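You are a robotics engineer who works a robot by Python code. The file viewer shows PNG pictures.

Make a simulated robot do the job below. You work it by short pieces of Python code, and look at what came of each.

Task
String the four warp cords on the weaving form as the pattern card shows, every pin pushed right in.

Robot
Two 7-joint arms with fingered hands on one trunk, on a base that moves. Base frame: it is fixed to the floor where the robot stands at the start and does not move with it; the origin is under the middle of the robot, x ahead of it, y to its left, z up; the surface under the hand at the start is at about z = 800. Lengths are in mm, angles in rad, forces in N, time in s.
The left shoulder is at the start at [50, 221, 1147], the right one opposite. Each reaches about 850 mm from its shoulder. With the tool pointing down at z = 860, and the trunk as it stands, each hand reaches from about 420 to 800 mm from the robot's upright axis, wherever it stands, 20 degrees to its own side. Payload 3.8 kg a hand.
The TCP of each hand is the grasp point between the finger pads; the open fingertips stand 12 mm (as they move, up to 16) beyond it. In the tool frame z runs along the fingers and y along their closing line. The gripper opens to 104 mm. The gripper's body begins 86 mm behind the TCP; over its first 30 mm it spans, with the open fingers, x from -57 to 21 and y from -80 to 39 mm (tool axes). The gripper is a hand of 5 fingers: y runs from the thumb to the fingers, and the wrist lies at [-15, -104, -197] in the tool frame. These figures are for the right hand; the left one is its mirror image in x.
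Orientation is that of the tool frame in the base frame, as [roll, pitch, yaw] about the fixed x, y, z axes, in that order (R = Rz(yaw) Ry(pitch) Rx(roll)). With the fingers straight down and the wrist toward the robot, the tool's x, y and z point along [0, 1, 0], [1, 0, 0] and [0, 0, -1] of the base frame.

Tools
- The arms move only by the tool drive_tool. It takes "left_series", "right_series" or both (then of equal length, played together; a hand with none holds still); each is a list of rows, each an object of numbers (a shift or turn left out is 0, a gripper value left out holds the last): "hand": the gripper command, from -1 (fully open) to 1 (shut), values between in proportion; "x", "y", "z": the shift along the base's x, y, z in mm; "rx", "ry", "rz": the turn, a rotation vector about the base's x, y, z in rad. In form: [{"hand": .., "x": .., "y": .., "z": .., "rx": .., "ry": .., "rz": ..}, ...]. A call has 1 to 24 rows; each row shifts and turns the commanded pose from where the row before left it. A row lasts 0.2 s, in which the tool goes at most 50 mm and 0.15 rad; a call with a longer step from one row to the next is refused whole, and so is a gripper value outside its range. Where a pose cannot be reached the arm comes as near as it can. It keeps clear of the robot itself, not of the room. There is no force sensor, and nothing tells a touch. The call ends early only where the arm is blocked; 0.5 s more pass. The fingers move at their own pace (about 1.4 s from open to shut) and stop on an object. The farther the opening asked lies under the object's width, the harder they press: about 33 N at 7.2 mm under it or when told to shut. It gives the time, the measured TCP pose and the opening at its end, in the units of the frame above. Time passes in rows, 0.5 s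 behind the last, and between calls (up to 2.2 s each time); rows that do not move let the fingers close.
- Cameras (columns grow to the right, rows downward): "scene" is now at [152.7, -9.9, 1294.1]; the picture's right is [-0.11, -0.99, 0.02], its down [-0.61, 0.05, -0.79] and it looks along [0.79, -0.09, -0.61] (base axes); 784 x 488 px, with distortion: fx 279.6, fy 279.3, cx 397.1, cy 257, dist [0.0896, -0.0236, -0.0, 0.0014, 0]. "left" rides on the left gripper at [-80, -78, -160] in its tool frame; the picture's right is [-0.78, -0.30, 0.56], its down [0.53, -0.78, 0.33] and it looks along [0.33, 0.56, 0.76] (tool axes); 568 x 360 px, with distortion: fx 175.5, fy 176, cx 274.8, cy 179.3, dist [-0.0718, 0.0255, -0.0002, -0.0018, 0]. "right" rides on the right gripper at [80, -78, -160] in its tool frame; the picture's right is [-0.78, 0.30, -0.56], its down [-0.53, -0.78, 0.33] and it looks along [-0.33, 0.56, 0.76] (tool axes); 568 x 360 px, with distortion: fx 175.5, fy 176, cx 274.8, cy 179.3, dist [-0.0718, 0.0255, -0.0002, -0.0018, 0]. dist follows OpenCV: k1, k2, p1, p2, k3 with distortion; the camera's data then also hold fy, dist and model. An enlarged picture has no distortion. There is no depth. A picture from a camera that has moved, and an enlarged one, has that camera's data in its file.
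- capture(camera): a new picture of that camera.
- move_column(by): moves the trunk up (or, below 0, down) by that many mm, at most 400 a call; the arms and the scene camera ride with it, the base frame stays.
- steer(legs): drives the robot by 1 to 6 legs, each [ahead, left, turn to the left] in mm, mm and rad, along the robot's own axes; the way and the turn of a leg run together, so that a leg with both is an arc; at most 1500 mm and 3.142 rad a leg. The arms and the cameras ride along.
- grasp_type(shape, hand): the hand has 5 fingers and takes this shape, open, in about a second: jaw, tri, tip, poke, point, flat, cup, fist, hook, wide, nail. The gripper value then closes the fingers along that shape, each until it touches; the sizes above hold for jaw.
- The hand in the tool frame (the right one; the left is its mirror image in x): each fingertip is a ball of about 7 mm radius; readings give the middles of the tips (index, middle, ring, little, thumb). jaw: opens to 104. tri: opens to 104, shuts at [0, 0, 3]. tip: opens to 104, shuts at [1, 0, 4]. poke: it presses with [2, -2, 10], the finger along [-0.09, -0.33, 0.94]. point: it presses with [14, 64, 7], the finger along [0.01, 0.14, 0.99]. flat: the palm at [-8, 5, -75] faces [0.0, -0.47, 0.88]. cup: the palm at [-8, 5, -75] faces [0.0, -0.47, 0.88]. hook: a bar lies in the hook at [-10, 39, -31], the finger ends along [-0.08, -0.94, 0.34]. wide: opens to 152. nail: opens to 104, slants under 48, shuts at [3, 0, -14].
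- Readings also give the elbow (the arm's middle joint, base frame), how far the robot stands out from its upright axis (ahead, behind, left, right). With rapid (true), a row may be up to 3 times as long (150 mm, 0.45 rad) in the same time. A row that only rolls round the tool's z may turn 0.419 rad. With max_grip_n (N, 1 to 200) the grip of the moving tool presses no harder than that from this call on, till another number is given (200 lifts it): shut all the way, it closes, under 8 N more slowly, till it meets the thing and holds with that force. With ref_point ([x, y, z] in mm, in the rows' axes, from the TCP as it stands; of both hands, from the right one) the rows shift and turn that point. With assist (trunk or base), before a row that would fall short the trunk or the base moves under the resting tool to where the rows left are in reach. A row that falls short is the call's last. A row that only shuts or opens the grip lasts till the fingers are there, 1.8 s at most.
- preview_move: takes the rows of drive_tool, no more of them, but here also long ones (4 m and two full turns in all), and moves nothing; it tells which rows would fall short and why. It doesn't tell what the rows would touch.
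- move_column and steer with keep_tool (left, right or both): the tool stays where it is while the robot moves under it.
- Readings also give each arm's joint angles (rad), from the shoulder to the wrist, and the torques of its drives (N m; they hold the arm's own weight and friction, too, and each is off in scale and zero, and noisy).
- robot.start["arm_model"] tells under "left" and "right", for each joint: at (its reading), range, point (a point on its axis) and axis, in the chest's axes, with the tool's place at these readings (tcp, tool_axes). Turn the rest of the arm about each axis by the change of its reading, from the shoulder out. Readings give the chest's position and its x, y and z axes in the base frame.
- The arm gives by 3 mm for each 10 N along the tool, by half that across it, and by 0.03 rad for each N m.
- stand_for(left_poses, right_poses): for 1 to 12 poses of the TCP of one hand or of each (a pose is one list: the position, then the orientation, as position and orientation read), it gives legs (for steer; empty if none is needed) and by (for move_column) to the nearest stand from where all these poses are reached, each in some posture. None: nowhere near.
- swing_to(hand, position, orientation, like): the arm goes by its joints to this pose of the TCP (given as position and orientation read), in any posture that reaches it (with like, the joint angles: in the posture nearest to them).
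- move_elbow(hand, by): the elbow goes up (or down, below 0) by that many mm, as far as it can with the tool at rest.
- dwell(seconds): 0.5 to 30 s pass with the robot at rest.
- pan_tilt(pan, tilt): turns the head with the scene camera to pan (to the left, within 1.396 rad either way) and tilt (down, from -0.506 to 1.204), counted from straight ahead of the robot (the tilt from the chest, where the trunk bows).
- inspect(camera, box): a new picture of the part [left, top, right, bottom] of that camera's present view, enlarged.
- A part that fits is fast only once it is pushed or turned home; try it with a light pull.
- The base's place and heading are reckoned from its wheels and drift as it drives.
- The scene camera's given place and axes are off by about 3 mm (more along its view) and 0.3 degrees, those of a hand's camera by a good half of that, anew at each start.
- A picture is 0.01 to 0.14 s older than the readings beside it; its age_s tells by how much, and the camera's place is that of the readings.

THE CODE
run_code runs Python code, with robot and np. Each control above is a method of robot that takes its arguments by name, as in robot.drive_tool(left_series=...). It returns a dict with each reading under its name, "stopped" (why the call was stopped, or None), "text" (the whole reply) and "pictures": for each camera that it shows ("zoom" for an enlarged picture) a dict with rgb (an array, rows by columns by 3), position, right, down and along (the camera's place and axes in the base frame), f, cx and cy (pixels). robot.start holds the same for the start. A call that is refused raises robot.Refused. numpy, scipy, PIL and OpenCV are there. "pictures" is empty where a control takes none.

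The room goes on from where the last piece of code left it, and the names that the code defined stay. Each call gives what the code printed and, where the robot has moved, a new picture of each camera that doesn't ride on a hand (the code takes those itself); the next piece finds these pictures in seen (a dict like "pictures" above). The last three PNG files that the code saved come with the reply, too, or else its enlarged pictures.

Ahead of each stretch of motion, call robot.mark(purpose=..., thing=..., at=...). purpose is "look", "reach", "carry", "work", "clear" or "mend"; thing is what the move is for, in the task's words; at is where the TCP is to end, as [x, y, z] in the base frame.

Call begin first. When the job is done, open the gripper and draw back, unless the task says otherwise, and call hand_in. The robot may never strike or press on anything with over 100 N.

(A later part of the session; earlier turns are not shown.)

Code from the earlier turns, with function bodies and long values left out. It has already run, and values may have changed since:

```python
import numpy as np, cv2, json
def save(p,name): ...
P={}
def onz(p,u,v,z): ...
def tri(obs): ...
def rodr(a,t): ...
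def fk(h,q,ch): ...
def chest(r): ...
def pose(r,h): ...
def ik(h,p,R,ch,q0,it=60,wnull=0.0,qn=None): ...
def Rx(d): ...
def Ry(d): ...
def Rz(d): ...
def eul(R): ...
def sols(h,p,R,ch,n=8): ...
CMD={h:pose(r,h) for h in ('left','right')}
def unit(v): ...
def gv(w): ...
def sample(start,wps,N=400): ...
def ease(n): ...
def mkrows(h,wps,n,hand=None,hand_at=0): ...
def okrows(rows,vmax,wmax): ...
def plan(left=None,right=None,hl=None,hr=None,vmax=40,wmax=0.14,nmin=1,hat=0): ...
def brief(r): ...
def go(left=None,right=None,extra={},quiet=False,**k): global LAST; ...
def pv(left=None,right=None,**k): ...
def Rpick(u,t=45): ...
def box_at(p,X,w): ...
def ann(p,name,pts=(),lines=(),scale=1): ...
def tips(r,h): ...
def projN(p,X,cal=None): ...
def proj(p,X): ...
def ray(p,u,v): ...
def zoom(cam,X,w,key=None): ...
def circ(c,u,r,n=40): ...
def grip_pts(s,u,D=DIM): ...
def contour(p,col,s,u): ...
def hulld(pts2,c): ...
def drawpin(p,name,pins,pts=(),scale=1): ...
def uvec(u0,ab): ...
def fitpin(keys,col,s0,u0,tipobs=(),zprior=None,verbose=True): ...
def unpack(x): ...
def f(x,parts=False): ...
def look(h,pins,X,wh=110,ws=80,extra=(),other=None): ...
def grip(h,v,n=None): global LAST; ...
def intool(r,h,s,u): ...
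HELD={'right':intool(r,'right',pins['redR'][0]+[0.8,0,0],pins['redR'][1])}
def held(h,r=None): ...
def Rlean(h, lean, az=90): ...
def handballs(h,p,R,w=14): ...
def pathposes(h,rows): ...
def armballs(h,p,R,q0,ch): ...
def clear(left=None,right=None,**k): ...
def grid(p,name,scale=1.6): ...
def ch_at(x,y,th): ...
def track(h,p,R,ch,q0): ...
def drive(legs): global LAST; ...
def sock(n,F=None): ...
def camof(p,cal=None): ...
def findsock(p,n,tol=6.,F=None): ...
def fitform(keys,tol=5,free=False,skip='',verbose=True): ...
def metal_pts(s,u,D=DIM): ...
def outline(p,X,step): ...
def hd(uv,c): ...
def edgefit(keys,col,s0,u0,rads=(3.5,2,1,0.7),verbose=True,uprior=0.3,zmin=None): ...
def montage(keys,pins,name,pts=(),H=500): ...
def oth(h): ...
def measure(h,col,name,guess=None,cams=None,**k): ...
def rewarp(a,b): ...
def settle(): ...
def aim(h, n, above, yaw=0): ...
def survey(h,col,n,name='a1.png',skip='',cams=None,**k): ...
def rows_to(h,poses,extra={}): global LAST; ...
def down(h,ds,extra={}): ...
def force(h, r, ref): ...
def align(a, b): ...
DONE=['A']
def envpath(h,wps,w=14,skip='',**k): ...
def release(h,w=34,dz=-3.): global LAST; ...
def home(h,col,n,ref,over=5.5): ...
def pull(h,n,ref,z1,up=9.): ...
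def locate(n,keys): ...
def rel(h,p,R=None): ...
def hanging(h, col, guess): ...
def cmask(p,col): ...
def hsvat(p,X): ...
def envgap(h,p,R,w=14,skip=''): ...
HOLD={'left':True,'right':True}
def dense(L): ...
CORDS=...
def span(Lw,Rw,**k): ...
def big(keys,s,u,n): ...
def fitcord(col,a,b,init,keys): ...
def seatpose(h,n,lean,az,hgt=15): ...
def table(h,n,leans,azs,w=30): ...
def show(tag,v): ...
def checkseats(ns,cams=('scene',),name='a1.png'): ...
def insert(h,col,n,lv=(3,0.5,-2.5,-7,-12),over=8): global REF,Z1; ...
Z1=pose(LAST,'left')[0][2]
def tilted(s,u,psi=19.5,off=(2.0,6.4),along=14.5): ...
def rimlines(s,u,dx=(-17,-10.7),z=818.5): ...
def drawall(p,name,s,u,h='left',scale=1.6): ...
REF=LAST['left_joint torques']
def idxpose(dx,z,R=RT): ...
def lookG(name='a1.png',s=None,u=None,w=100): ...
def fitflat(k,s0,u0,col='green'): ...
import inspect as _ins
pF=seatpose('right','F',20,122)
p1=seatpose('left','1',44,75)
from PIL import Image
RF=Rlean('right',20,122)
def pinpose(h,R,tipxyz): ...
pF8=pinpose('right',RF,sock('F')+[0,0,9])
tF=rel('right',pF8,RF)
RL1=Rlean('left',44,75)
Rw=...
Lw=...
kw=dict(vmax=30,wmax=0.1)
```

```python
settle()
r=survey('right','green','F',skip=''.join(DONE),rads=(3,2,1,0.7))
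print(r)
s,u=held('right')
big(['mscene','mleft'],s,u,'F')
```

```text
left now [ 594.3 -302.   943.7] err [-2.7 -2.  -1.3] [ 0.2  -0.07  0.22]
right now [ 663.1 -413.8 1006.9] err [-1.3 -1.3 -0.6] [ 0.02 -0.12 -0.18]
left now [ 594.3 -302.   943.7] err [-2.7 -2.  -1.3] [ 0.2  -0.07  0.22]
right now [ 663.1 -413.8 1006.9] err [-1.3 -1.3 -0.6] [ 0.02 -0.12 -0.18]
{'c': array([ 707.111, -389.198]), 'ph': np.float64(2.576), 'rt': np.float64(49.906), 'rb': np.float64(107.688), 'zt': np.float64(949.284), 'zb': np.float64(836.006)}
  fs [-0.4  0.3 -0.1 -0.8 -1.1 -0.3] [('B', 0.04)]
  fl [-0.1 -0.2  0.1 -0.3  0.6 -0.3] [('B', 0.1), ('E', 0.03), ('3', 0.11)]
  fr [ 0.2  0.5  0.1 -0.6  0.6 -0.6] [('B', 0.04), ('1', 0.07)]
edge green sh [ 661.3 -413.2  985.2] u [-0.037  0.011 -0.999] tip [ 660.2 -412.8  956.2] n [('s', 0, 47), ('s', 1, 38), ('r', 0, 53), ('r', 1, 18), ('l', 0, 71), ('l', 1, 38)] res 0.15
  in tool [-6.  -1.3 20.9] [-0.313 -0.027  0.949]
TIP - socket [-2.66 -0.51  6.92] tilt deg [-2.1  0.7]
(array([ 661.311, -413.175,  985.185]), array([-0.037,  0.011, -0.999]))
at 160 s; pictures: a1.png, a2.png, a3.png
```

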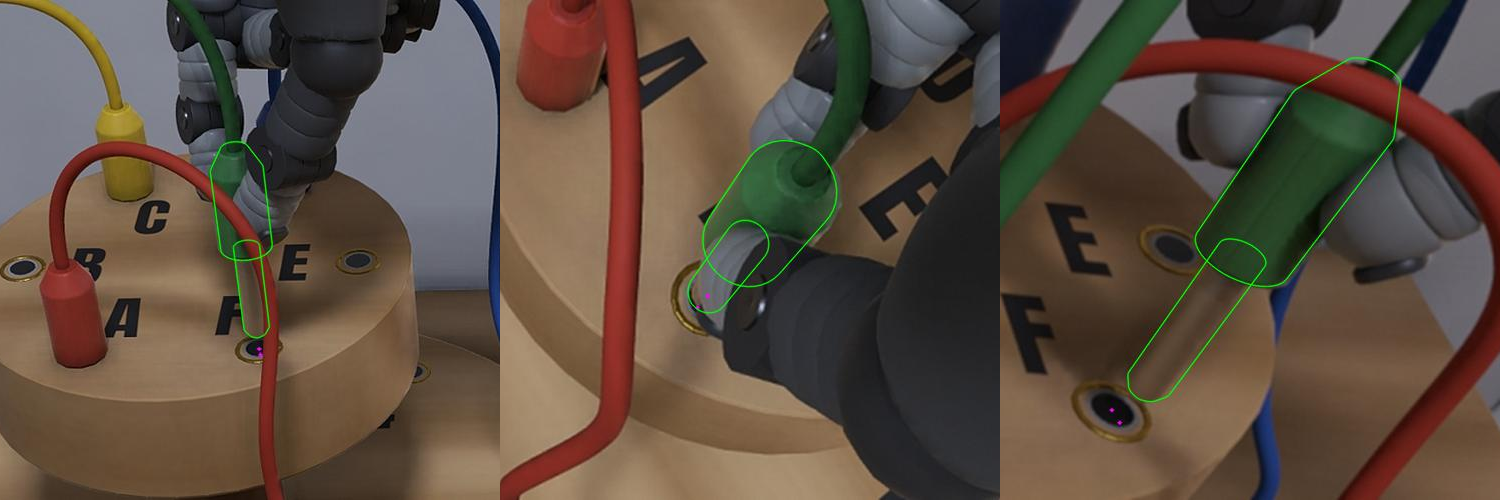

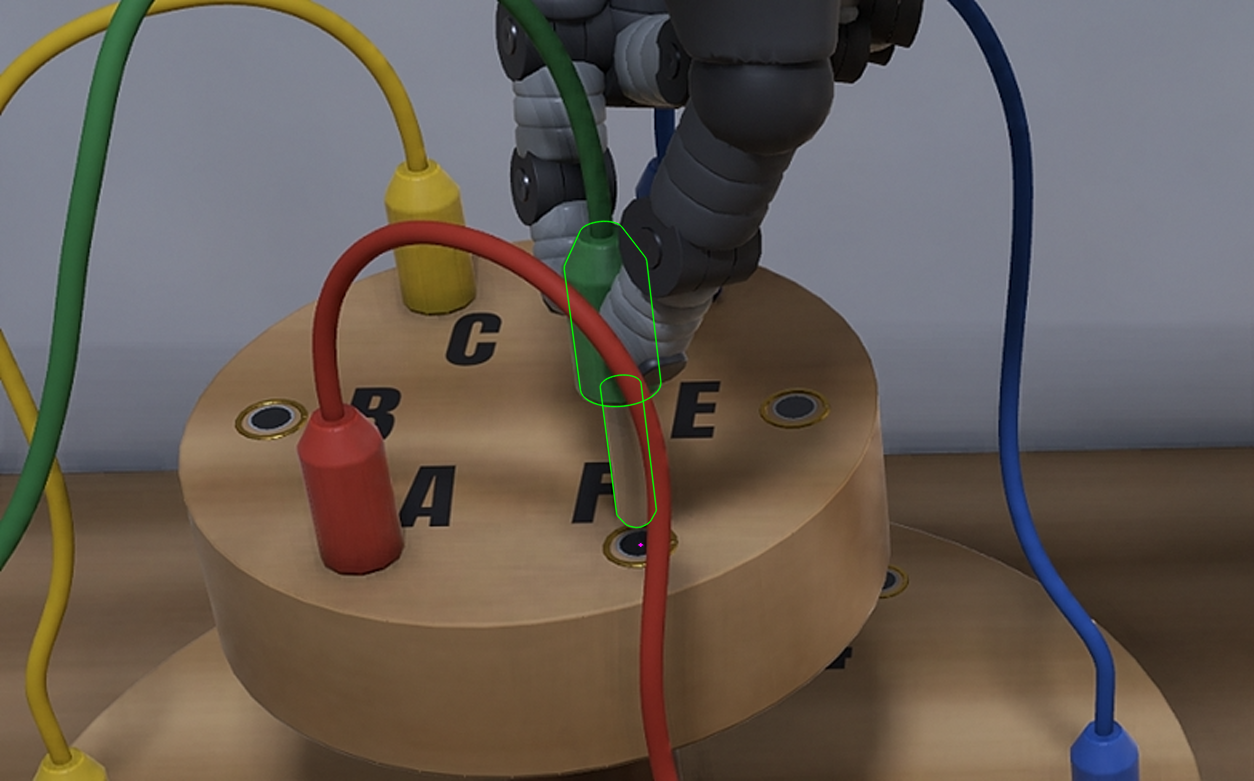

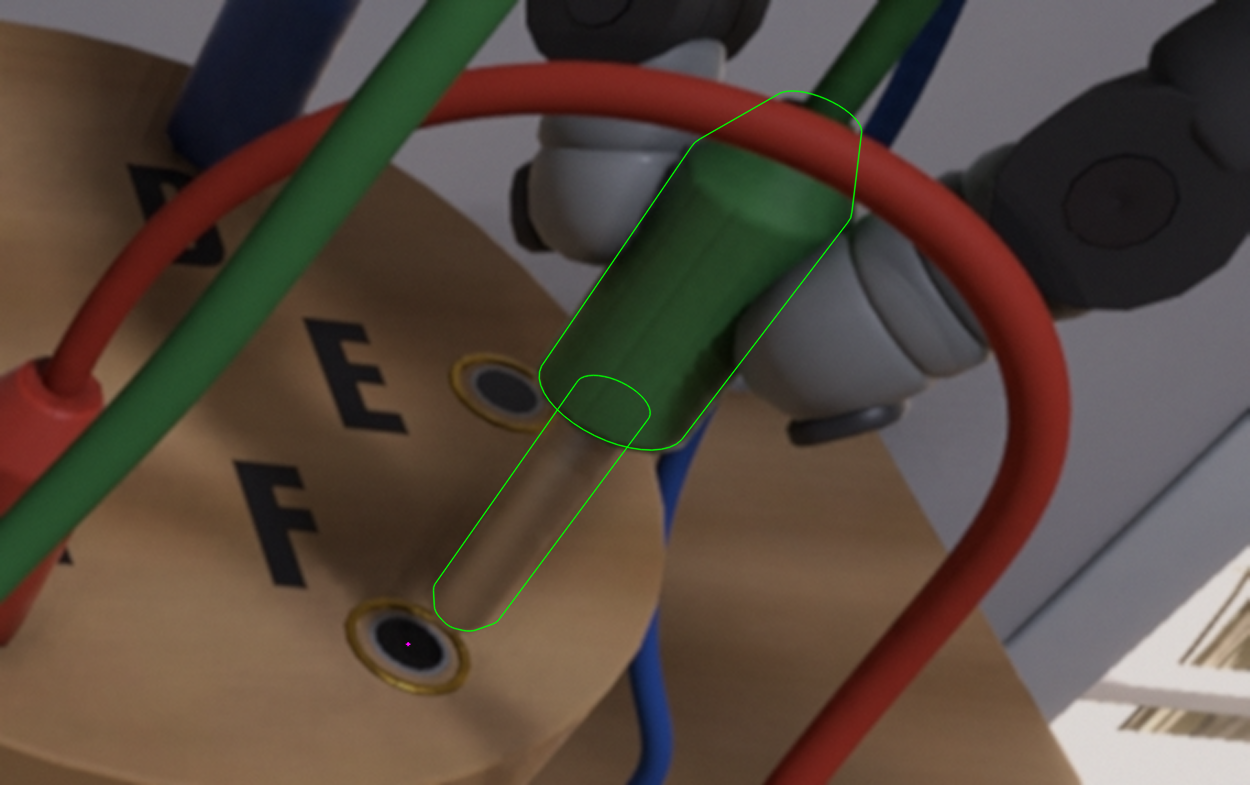

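```python
insert('right','green','F',lv=(3.5,1.5,-1.5,-6,-12),over=8)
```

```text
t 161.7 stopped None base [43.7, -477.9, 0.017] chest [57.6, -478.4, 1152.5]
left [ 595.4 -301.9  945.1] err [-1.6 -1.9  0.1] [0.11 0.01 0.1 ] w 7.1 idx [-2.2, 12.2, 4.8] th [-0.3, -12.4, 2.8] 
   q [0.721, 1.133, -0.663, 2.046, 0.974, -0.773, 1.323] el [186.7, 2.0, 1039.9] tq [11.62, 7.38, 8.1, 1.1, -0.17, 1.09, 0.01]
right [ 664.  -414.2  988.9] err [-1.2 -2.7  0.3] [-0.02  0.07 -0.16] w 7.8 idx [0.8, 9.5, 3.6] th [0.3, -13.9, 2.7] 
   q [1.52, 0.321, -1.199, 1.239, -1.789, 1.068, -2.738] el [382.6, -761.5, 1100.7] tq [13.77, 0.35, 7.1, 1.35, -0.06, -0.62, -0.12]
F [0.1 0.4 2.4]
left now [ 594.4 -301.8  943.3] err [-2.6 -1.8 -1.7] [ 0.2  -0.08  0.21]
right now [ 665.2 -413.5  989. ] err [-0.  -2.   0.4] [ 0.02  0.13 -0.23]
{'c': array([ 707.843, -389.376]), 'ph': np.float64(2.577), 'rt': np.float64(49.906), 'rb': np.float64(107.689), 'zt': np.float64(949.274), 'zb': np.float64(835.996)}
  fs [-0.3  0.2 -0.1 -0.5 -0.8 -0.2] [('B', 0.02)]
  fl [ 0.  -0.4 -0.   0.3  0.8 -0.1] [('B', 0.11), ('3', 0.1)]
  fr [-0.   0.4 -0.  -0.6  0.1 -0.8] [('B', 0.08), ('1', 0.09)]
edge green sh [ 663.7 -412.8  967.9] u [ 0.015 -0.008 -1.   ] tip [ 664.1 -413.1  938.9] n [('s', 0, 53), ('s', 1, 15), ('r', 0, 33), ('l', 0, 68), ('l', 1, 29)] res 0.11
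  in tool [-5.4 -1.4 20.4] [-0.329 -0.015  0.944]
TIP - socket [  0.51  -0.53 -10.34] tilt deg [ 0.8 -0.4]
t 163.5 stopped None base [43.7, -477.9, 0.017] chest [55.6, -478.7, 1153.0]
left [ 594.  -301.8  944.1] err [-3.  -1.8 -0.9] [ 0.14 -0.07  0.07] w 7.1 idx [-2.2, 12.2, 4.8] th [-0.3, -12.4, 2.8] 
   q [0.721, 1.133, -0.663, 2.046, 0.974, -0.773, 1.323] el [186.7, 2.0, 1039.9] tq [11.98, 7.25, 8.27, 1.21, -0.23, 1.09, 0.06]
right [ 664.8 -411.9  968.2] err [-0.4 -0.4  6.2] [ 0.21 -0.18 -0.09] w 8.3 idx [0.8, 9.5, 3.6] th [0.3, -13.7, 2.4] 
   q [1.487, 0.326, -1.213, 1.243, -1.803, 1.028, -2.745] el [382.2, -762.4, 1093.4] tq [8.65, 0.52, 2.2, 1.05, -0.16, 1.03, -0.19]
PRESS F [ 2.9  1.  11.7]
left now [ 593.7 -302.4  944.6] err [-3.3 -2.4 -0.4] [0.14 0.05 0.14]
right now [ 664.2 -413.   968.5] err [-1.  -1.5  6.5] [ 0.4  -0.17 -0.12]
shoulder by the hand [-0.8  0.3 -1.9]
at 164 s; pictures: scene, a1.png, a2.png
```

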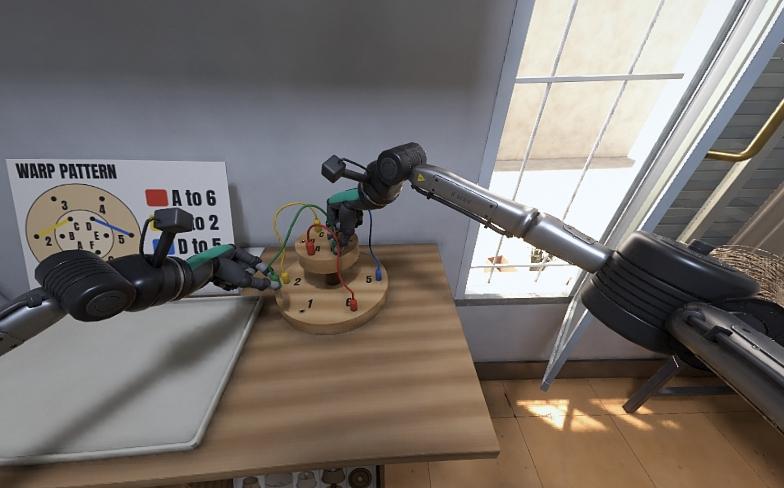

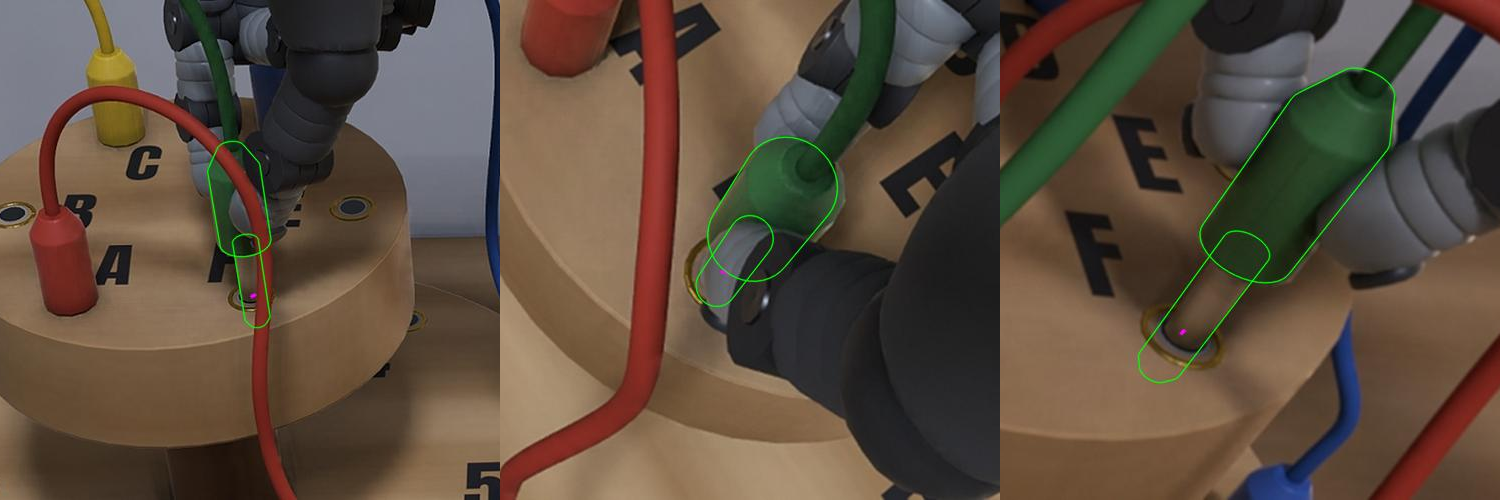

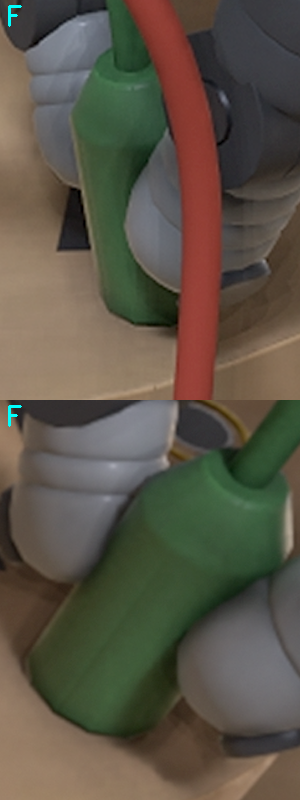

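```python
robot.mark(purpose="work",thing="green cord pin in socket F (light pull)",at=[664,-413,971])
pull('right','F',REF,Z1,up=10)
```

```text
t 164.6 stopped None base [43.7, -477.9, 0.017] chest [57.7, -478.7, 1152.1]
left [ 594.4 -302.3  943.6] err [-2.6 -2.3 -1.4] [0.11 0.01 0.1 ] w 7.1 idx [-2.2, 12.2, 4.8] th [-0.3, -12.4, 2.8] 
   q [0.721, 1.133, -0.661, 2.046, 0.974, -0.773, 1.323] el [186.7, 2.0, 1039.9] tq [11.73, 7.75, 8.15, 1.09, -0.18, 1.06, 0.05]
right [ 664.6 -413.9  970.1] err [-0.6 -2.4 -1.9] [-0.08  0.28 -0.14] w 8.2 idx [0.8, 9.5, 3.6] th [0.3, -13.7, 2.4] 
   q [1.494, 0.325, -1.215, 1.244, -1.801, 1.04, -2.74] el [379.8, -762.1, 1095.3] tq [16.75, -0.6, 9.46, 1.98, 0.16, -1.21, -0.01]
PULL F [ 0.4  0.3 -2.8]
left now [ 596.2 -303.   944.1] err [-0.8 -3.  -0.9] [0.05 0.06 0.23]
right now [ 664.7 -413.6  969.9] err [-0.6 -2.1 -2.1] [-0.11  0.19 -0.1 ]
hand rose by 1.4
at 165 s; pictures: scene, a3.png
```

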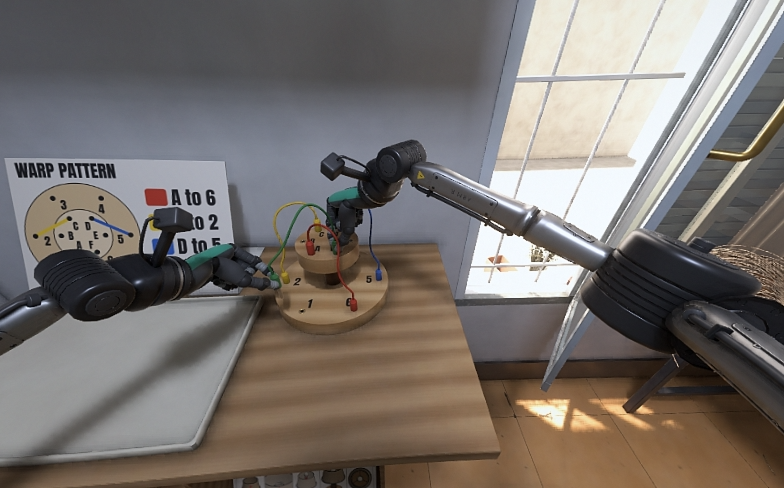

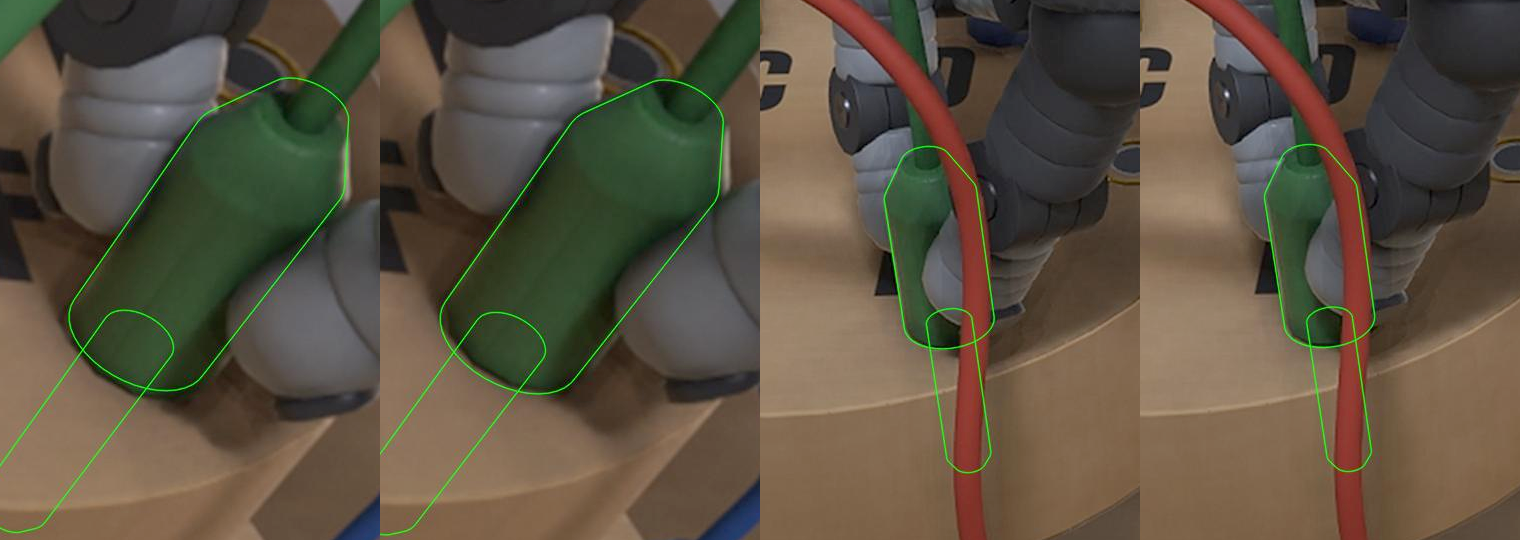

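```python
checkseats('FAC',('scene','left'),'a1.png')
z=zoom('left',sock('F')+[0,0,4],30,'zz'); Image.fromarray((255*(z['rgb']/255.)**0.7).astype(np.uint8)).save('a2.png')
```

```text
at 165 s; pictures: a1.png, a2.png
```

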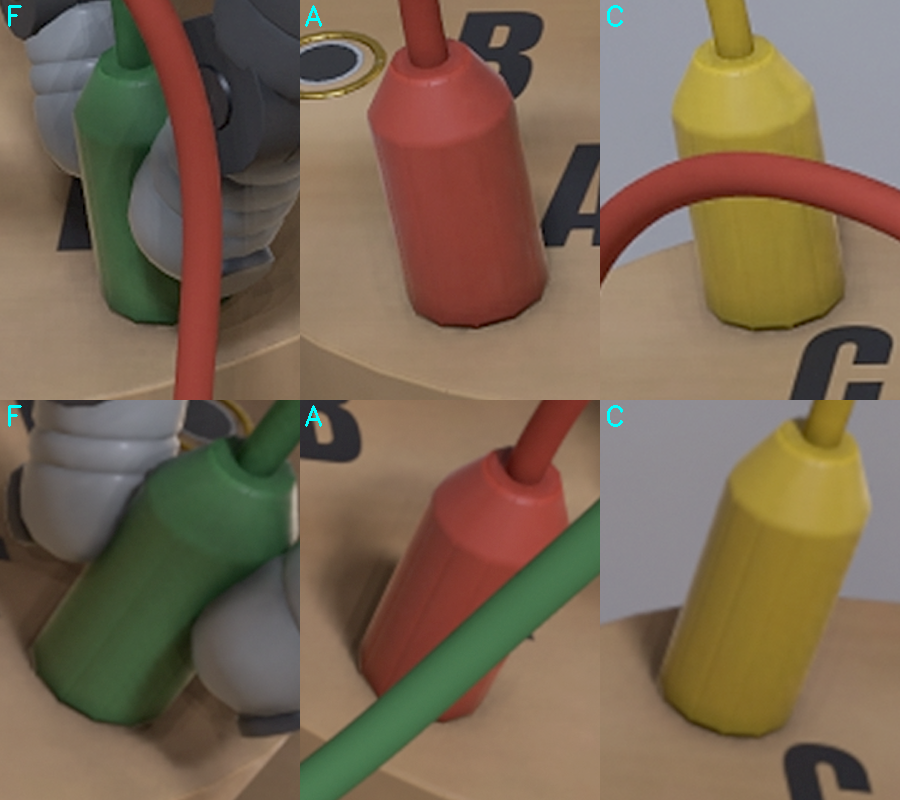

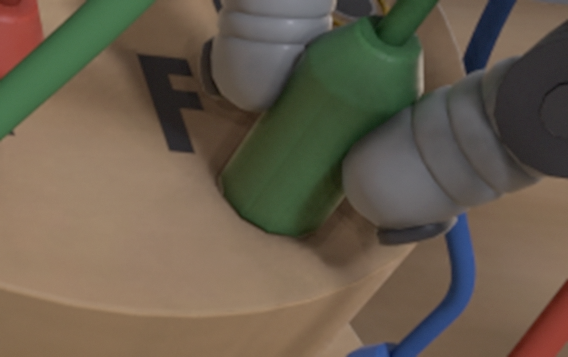

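```python
robot.mark(purpose="clear",thing="green cord pin in socket F",at=[540,-530,990])
release('right',w=26,dz=-3.5); HOLD['right']=False
if 'F' not in DONE: DONE.append('F')
settle()
checkseats('FA',('scene','left'),'a1.png')
measure('left','green','a2.png')
```

```text
released, width 25.6 None
left now [ 596. -303.  944.] err [-1. -3. -1.] [0.05 0.06 0.23]
right now [ 665.  -412.9  967.9] err [-0.2 -1.4 -0.6] [-0.07  0.25 -0.1 ]
edge green sh [ 598.2 -309.6  926.9] u [-0.036 -0.06  -0.998] tip [ 597.1 -311.3  897.9] n [('s', 0, 69), ('s', 1, 53), ('l', 0, 45), ('l', 1, 8), ('r', 0, 31), ('r', 1, 10)] res 0.15
  in tool [ 6.9  0.4 17.2] [ 0.658 -0.05   0.752]
at 167 s; pictures: scene, a1.png, a2.png
```

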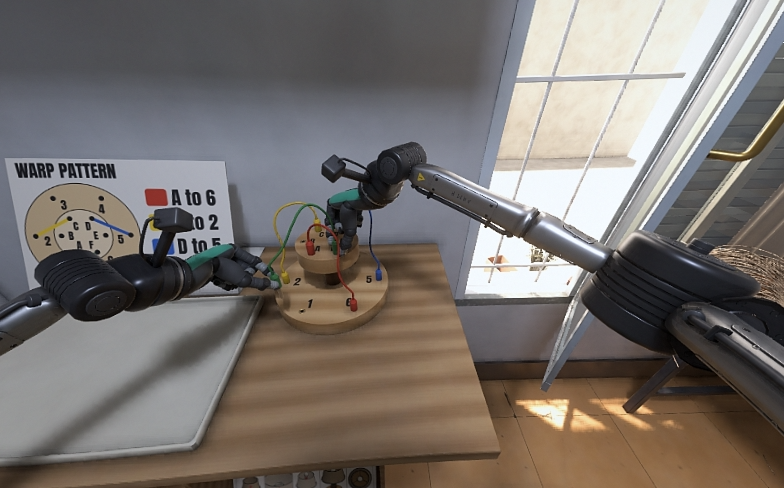

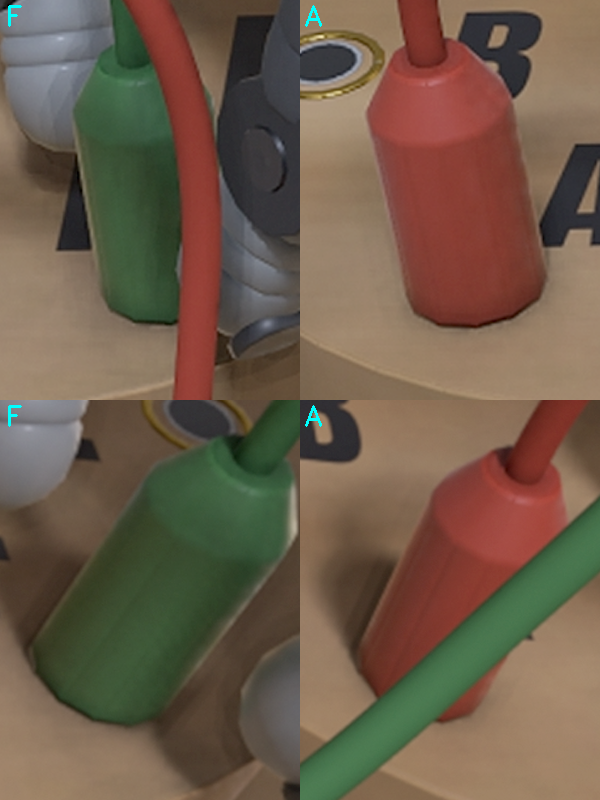

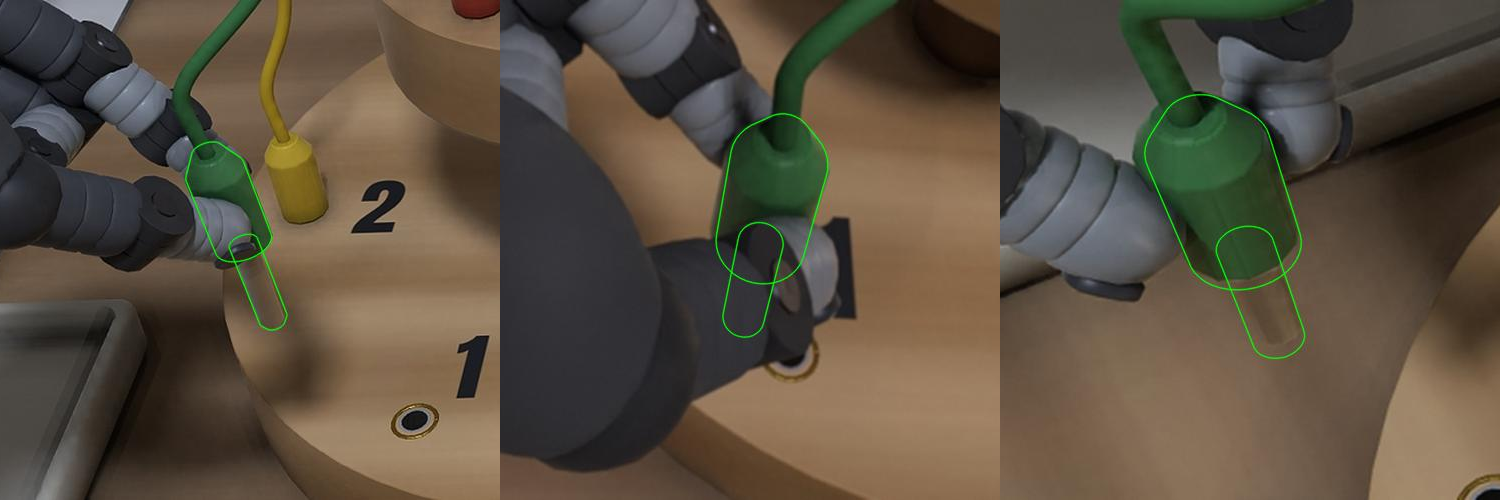

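```python
pr,Rr=CMD['right']
Rw=[(pr+[3,-7,35],Rr),(pr+[2,-28,80],Rlean('right',20,119)),([615,-495,1050],Rlean('right',20,108)),([555,-530,985],Rlean('right',20,95))]
a9=aim('left','1',9); print(a9)
pl,Rl=CMD['left']
Lw=[(pl+[2,-3,-4],Rl),(pl*0.6+a9[0]*0.4+[0,0,4],Rl),(a9[0]+[-1,2,18],a9[1]),a9]
kw=dict(vmax=28,wmax=0.1)
pv(left=Lw,right=Rw,**kw); clear(left=Lw,right=Rw,**kw)
envpath('right',Rw,26,skip='F',**kw); envpath('left',Lw,14,**kw)
aS=aim('left','1',-29); print(envgap('left',aS[0],aS[1],14)); print(envgap('left',aS[0],aS[1],34))
pv(left=[a9,aim('left','1',-37)])
```

```text
(array([ 615.09 , -323.167,  892.404]), array([[-0.162,  0.965,  0.206],
       [ 0.735,  0.257, -0.627],
       [-0.658,  0.05 , -0.751]]))
13 rows: every row is in reach
left fingertips at the last pose, as now bent (base frame): [[628.0, -327.0, 890.0], [599.0, -284.0, 930.0], [592.0, -268.0, 924.0], [589.0, -256.0, 920.0], [603.0, -331.0, 889.0]]
right fingertips at the last pose, as now bent (base frame): [[575.0, -529.0, 980.0], [552.0, -557.0, 1025.0], [551.0, -575.0, 1028.0], [551.0, -588.0, 1029.0], [533.0, -533.0, 981.0]]
arm gap [113, 121, 135, 156, 169, 179, 190, 188, 190, 193, 189, 185, 183]
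right room gaps {'top': (18, 5), 'base': (131, 5), 'A': (28, 0), '6': (105, 5), 'C': (48, 2), '2': (151, 0), 'D': (40, 15), '5': (130, 5), 'red': (7, 6), 'yellow': (47, 2), 'blue': (15, 18)}
left room gaps {'top': (28, 1), 'base': (9, 28), 'A': (55, 1), '6': (99, 5), 'C': (112, 2), '2': (71, 2), 'D': (143, 1), '5': (178, 0), 'F': (96, 0), 'red': (73, 1), 'yellow': (57, 2), 'blue': (155, 2), 'card': (251, 24)}
{'top': (44, 2), 'base': (-15, 29), 'A': (80, 3), '6': (97, 5), 'C': (127, 2), '2': (52, 2), 'D': (155, 2), '5': (176, 0), 'F': (119, 2), 'red': (101, 4), 'yellow': (55, 2), 'blue': (173, 2), 'card': (237, 25)}
{'top': (43, 2), 'base': (-15, 29), 'A': (80, 3), '6': (96, 5), 'C': (124, 2), '2': (48, 2), 'D': (153, 2), '5': (175, 0), 'F': (120, 2), 'red': (101, 4), 'yellow': (50, 2), 'blue': (171, 2), 'card': (237, 25)}
4 rows: every row is in reach
left fingertips at the last pose, as now bent (base frame): [[628.0, -327.0, 844.0], [599.0, -284.0, 884.0], [592.0, -268.0, 878.0], [589.0, -256.0, 874.0], [603.0, -331.0, 843.0]]
at 167 s; pictures: scene
```

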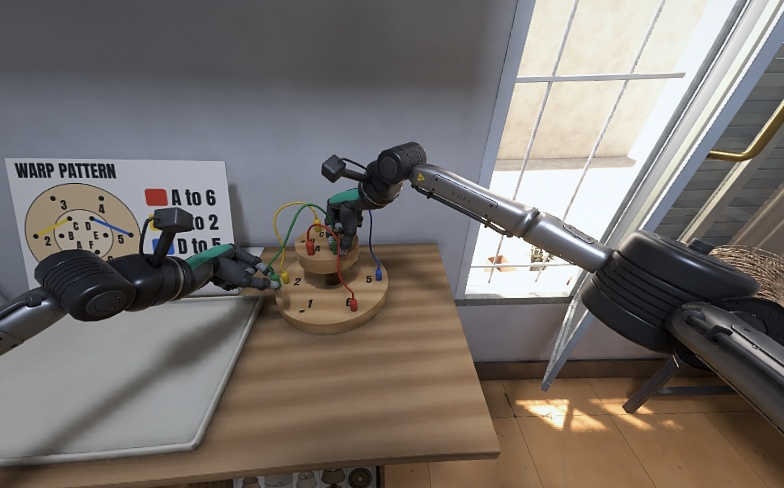

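```python
robot.mark(purpose="carry",thing="green cord's pin to socket 1",at=[float(x) for x in a9[0]])
go(left=Lw,right=Rw,**kw)
```

```text
t 169.7 stopped None base [43.7, -477.9, 0.017] chest [57.5, -478.7, 1152.2]
left [ 612.1 -325.   890.3] err [-3.  -1.8 -2.1] [ 0.14  0.03 -0.09] w 7.1 idx [-2.2, 12.2, 4.8] th [-0.3, -12.4, 2.8] 
   q [0.696, 0.979, -0.735, 1.953, 0.749, -0.756, 1.332] el [205.0, -23.5, 1004.5] tq [12.23, 6.53, 8.14, 2.56, -0.33, 1.08, 0.07]
right [ 555.4 -531.4  983.8] err [ 0.4 -1.4 -1.2] [ 0.35 -0.11  0.46] w 25.6 idx [-0.6, 20.5, 4.4] th [0.0, -20.1, 2.6] 
   q [1.431, 0.887, -1.21, 2.073, -2.096, 1.192, -1.92] el [301.2, -906.5, 1100.6] tq [11.37, 1.15, 8.6, 0.42, -0.29, -0.54, -0.11]
at 170 s; pictures: scene
```

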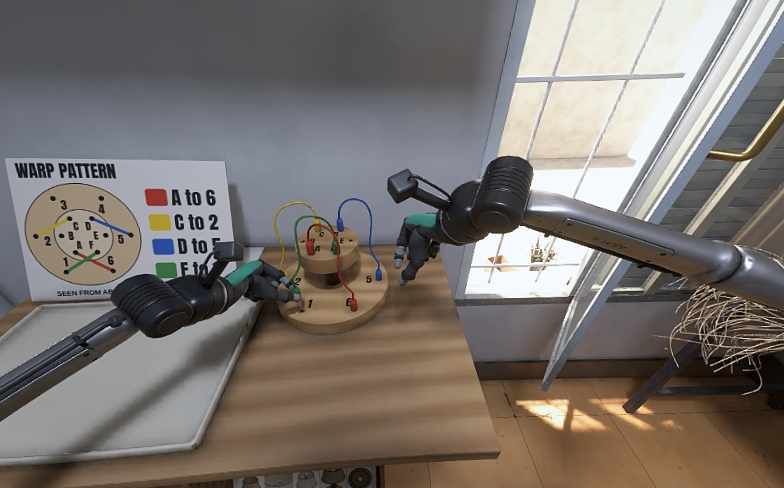

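```python
settle()
r=survey('left','green','1',skip=''.join(DONE),rads=(3,2,1,0.7))
s,u=held('left')
big(['mscene','mright'],s,u,'1')
```

```text
left now [ 613.9 -326.4  891.1] err [-1.2 -3.3 -1.3] [ 0.14  0.   -0.  ]
right now [ 555.6 -532.3  985.4] err [ 0.6 -2.3  0.4] [ 0.17 -0.16  0.39]
left now [ 613.9 -326.4  891.1] err [-1.2 -3.3 -1.3] [ 0.14  0.   -0.  ]
right now [ 555.6 -532.3  985.4] err [ 0.6 -2.3  0.4] [ 0.17 -0.16  0.39]
{'c': array([ 707.824, -390.509]), 'ph': np.float64(2.58), 'rt': np.float64(49.906), 'rb': np.float64(107.689), 'zt': np.float64(949.332), 'zb': np.float64(836.054)}
  fs [ 0.2  0.1 -0.1 -0.4  0.4 -0.2] [('B', 0.07), ('E', 0.09)]
  fl [-0.1 -0.1 -0.   0.1 -0.1 -0. ] [('B', 0.01)]
  fr [-0.1  0.   0.3 -0.7  0.1 -0.1] [('B', 0.08), ('E', 0.13), ('4', 0.05)]
edge green sh [ 617.8 -332.   873.2] u [ 0.026  0.001 -1.   ] tip [ 618.6 -332.   844.2] n [('s', 0, 63), ('s', 1, 44), ('l', 0, 45), ('r', 0, 59), ('r', 1, 40)] res 0.17
  in tool [ 7.   1.4 17.8] [ 0.652 -0.025  0.757]
TIP - socket [1.87 1.12 8.11] tilt deg [1.5 0. ]
at 170 s; pictures: a1.png, a2.png, a3.png
```

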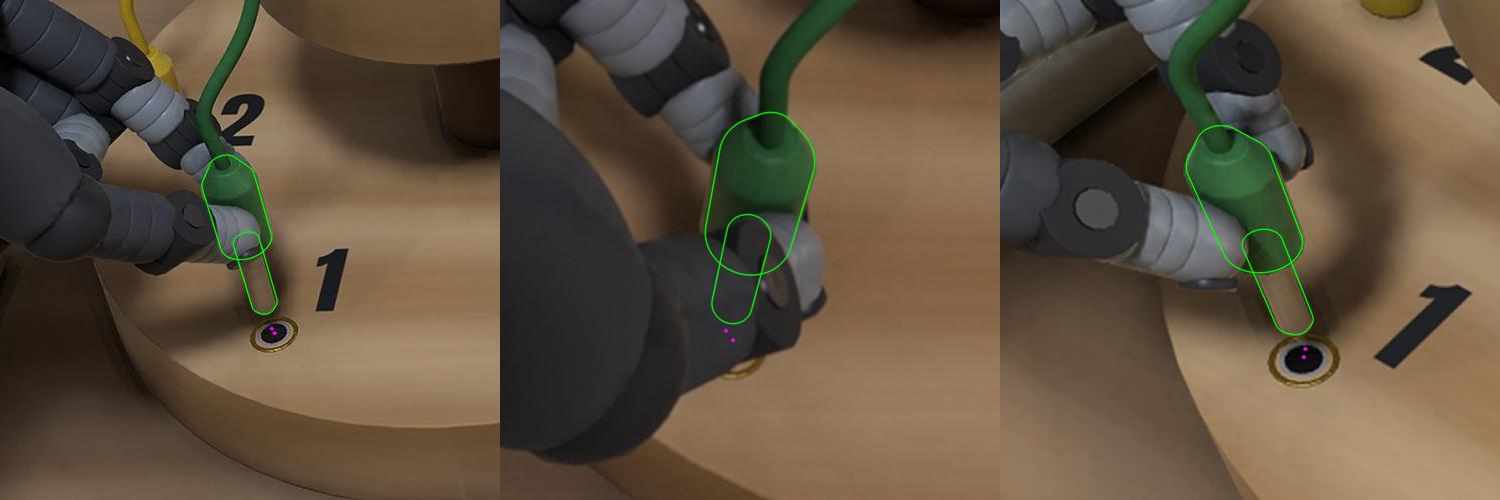

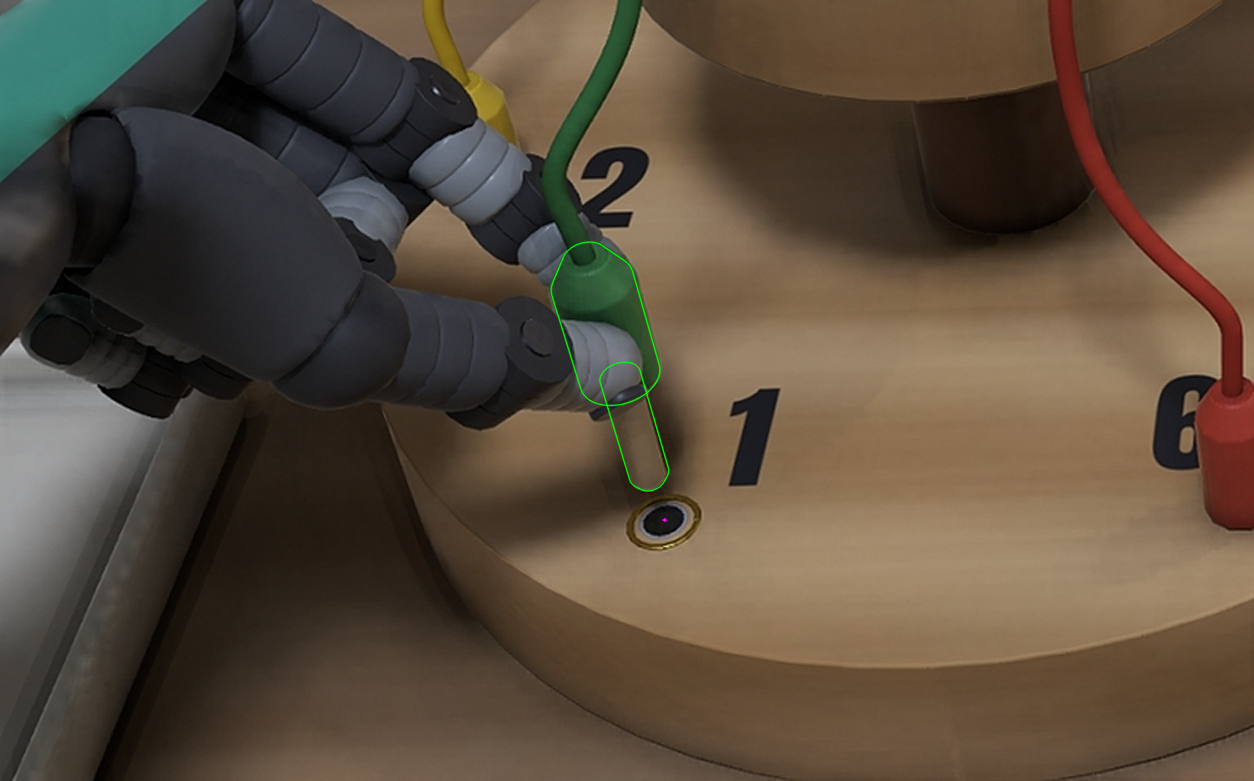

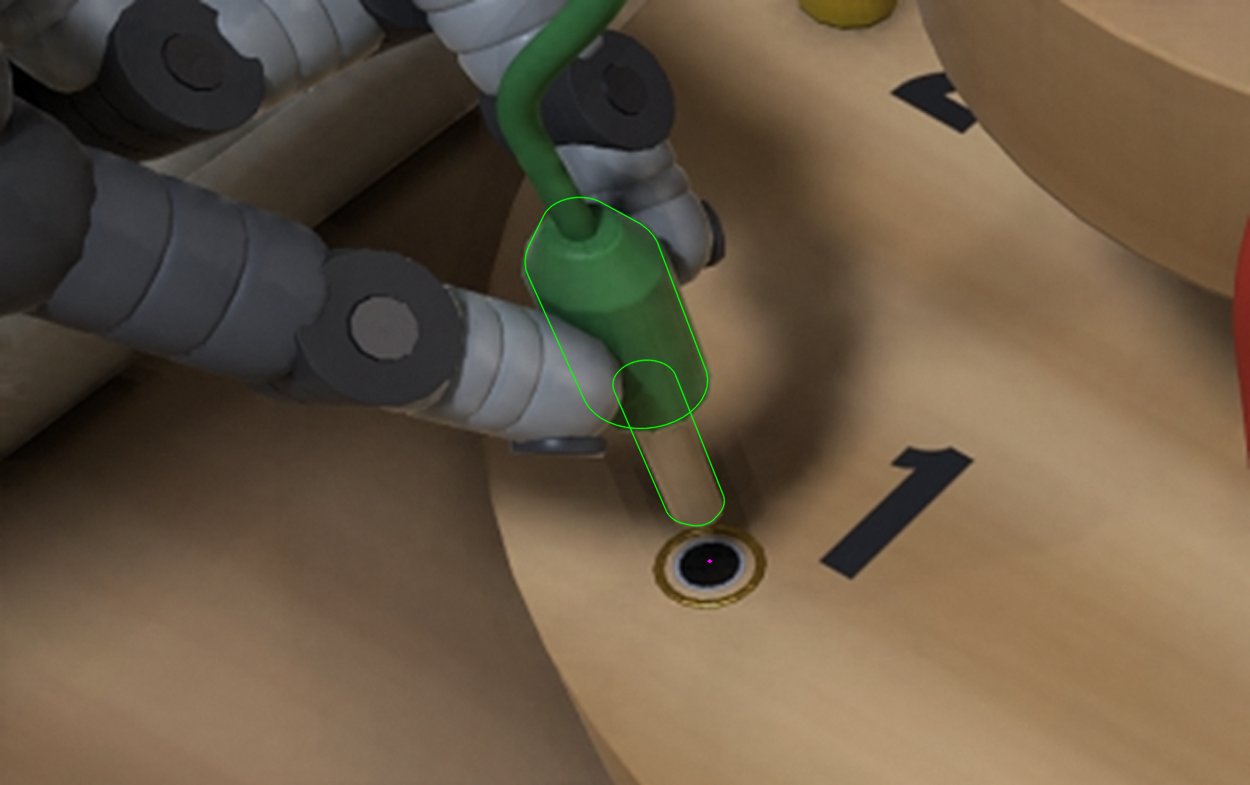

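```python
insert('left','green','1',lv=(4,1.5,-1.5,-6,-12),over=9)
```

```text
t 171.1 stopped None base [43.7, -477.9, 0.017] chest [57.3, -478.8, 1152.1]
left [ 612.9 -326.3  873.4] err [-1.5 -2.   1. ] [ 0.06 -0.2  -0.2 ] w 7.1 idx [-2.1, 11.7, 4.9] th [-1.0, -12.3, 3.1] 
   q [0.7, 0.97, -0.773, 1.922, 0.744, -0.733, 1.335] el [207.7, -26.8, 1004.7] tq [11.65, 6.37, 7.29, 1.67, -0.34, 0.8, -0.06]
right [ 555.  -531.6  984.6] err [ 0.  -1.6 -0.4] [ 0.17 -0.02  0.5 ] w 25.6 idx [-0.6, 20.5, 4.4] th [0.0, -20.1, 2.6] 
   q [1.431, 0.888, -1.21, 2.075, -2.096, 1.192, -1.92] el [301.2, -906.5, 1100.6] tq [10.64, 2.09, 8.4, 0.58, -0.34, -0.66, -0.07]
F [-1.4  0.5  2.5]
left now [ 613.1 -325.9  873. ] err [-1.4 -1.6  0.6] [ 0.24 -0.02 -0.01]
right now [ 555.7 -531.1  985.2] err [ 0.7 -1.1  0.2] [ 0.18 -0.21  0.42]
{'c': array([ 708.483, -389.431]), 'ph': np.float64(2.58), 'rt': np.float64(49.906), 'rb': np.float64(107.689), 'zt': np.float64(949.343), 'zb': np.float64(836.066)}
  fs [-0.1  0.1 -0.2 -0.1 -0.6 -0.4] [('B', 0.1), ('E', 0.09)]
  fl [ 0.2 -0.4 -0.2  0.4  0.2  0.1] [('B', 0.03)]
  fr [-0.2  0.2  0.4 -1.1  0.1 -0.2] [('B', 0.09), ('E', 0.13), ('4', 0.05)]
edge green sh [ 617.4 -332.1  855. ] u [-0.016  0.008 -1.   ] tip [ 616.9 -331.8  826. ] n [('s', 0, 62), ('s', 1, 21), ('l', 0, 46), ('r', 0, 57), ('r', 1, 14)] res 0.17
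  in tool [ 6.3  2.1 18.3] [ 0.66 -0.04  0.75]
TIP - socket [ -0.42   0.21 -10.04] tilt deg [-0.9  0.4]
t 172.4 stopped None base [43.7, -477.9, 0.017] chest [55.5, -479.2, 1152.1]
left [ 611.9 -325.4  851.3] err [-2.5 -1.1  6.9] [-0.21 -0.57 -0.17] w 7.0 idx [-0.8, 12.1, 3.0] th [-3.0, -10.6, 3.2] 
   q [0.66, 0.951, -0.78, 1.883, 0.71, -0.674, 1.326] el [201.8, -28.9, 995.3] tq [6.55, 6.91, 3.33, -0.4, -0.19, -0.58, -0.22]
right [ 553.9 -530.1  985.5] err [-1.1 -0.1  0.5] [ 0.17 -0.02  0.5 ] w 25.6 idx [-0.6, 20.5, 4.4] th [0.0, -20.1, 2.6] 
   q [1.429, 0.888, -1.21, 2.075, -2.096, 1.192, -1.922] el [300.0, -905.4, 1099.0] tq [11.18, 2.52, 8.86, 0.65, -0.32, -0.69, -0.07]
PRESS F [-1.1  1.1 11.2]
left now [ 614.3 -328.   851. ] err [-0.2 -3.8  6.6] [-0.24 -0.67 -0.04]
right now [ 554.5 -531.1  985.7] err [-0.5 -1.1  0.7] [ 0.3  -0.19  0.37]
shoulder by the hand [ 1.4 -2.3 -2.9]
at 172 s; pictures: scene, a1.png, a2.png
```

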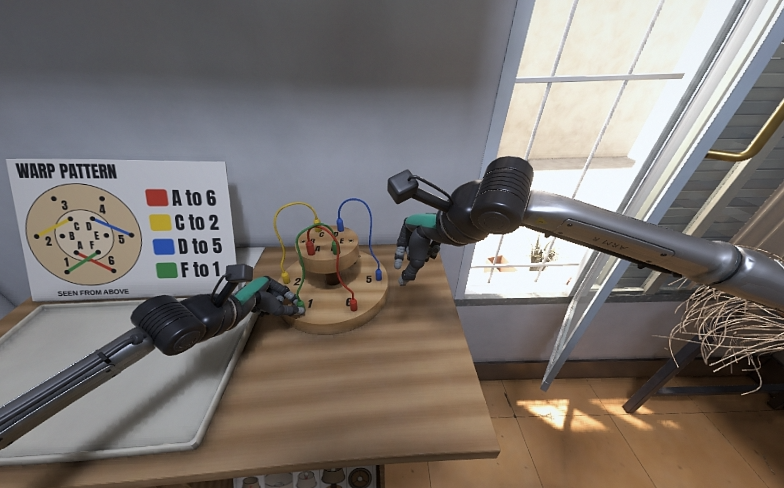

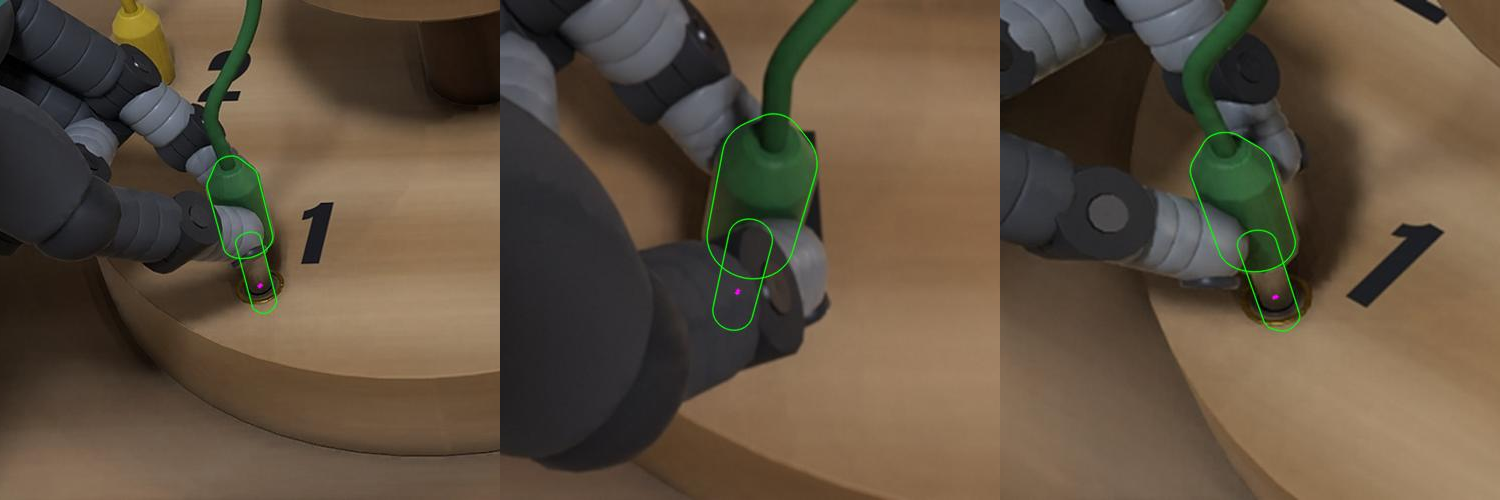

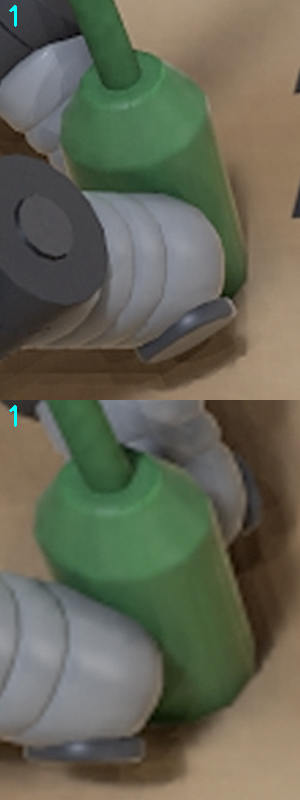

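```python
robot.mark(purpose="work",thing="green cord pin in socket 1 (light pull)",at=[614,-327,854])
pull('left','1',REF,Z1,up=11)
checkseats('16',('scene','right'),'a1.png')
```

```text
t 173.3 stopped None base [43.7, -477.9, 0.017] chest [57.4, -477.4, 1152.1]
left [ 612.9 -326.1  852.1] err [-1.5 -1.8 -3.3] [ 0.15  0.14 -0.06] w 6.7 idx [-2.8, 11.8, 5.0] th [-1.1, -11.2, 3.3] 
   q [0.667, 0.953, -0.778, 1.894, 0.714, -0.7, 1.33] el [202.5, -30.9, 995.0] tq [15.06, 5.96, 9.38, 3.41, -0.22, 1.87, 0.11]
right [ 556.6 -531.   984.3] err [ 1.6 -1.  -0.7] [ 0.17 -0.02  0.5 ] w 25.6 idx [-0.6, 20.5, 4.4] th [0.0, -20.1, 2.6] 
   q [1.431, 0.888, -1.21, 2.075, -2.094, 1.192, -1.922] el [300.0, -905.4, 1099.0] tq [11.02, 2.09, 8.78, 0.68, -0.38, -0.64, -0.04]
PULL F [-1.1  1.3 -3.2]
left now [ 612.7 -326.3  853.9] err [-1.7 -2.  -1.5] [ 0.01  0.15 -0.02]
right now [ 554.7 -532.4  984.8] err [-0.3 -2.4 -0.2] [ 0.23 -0.23  0.43]
hand rose by 2.9
at 173 s; pictures: scene, a3.png, a1.png
```

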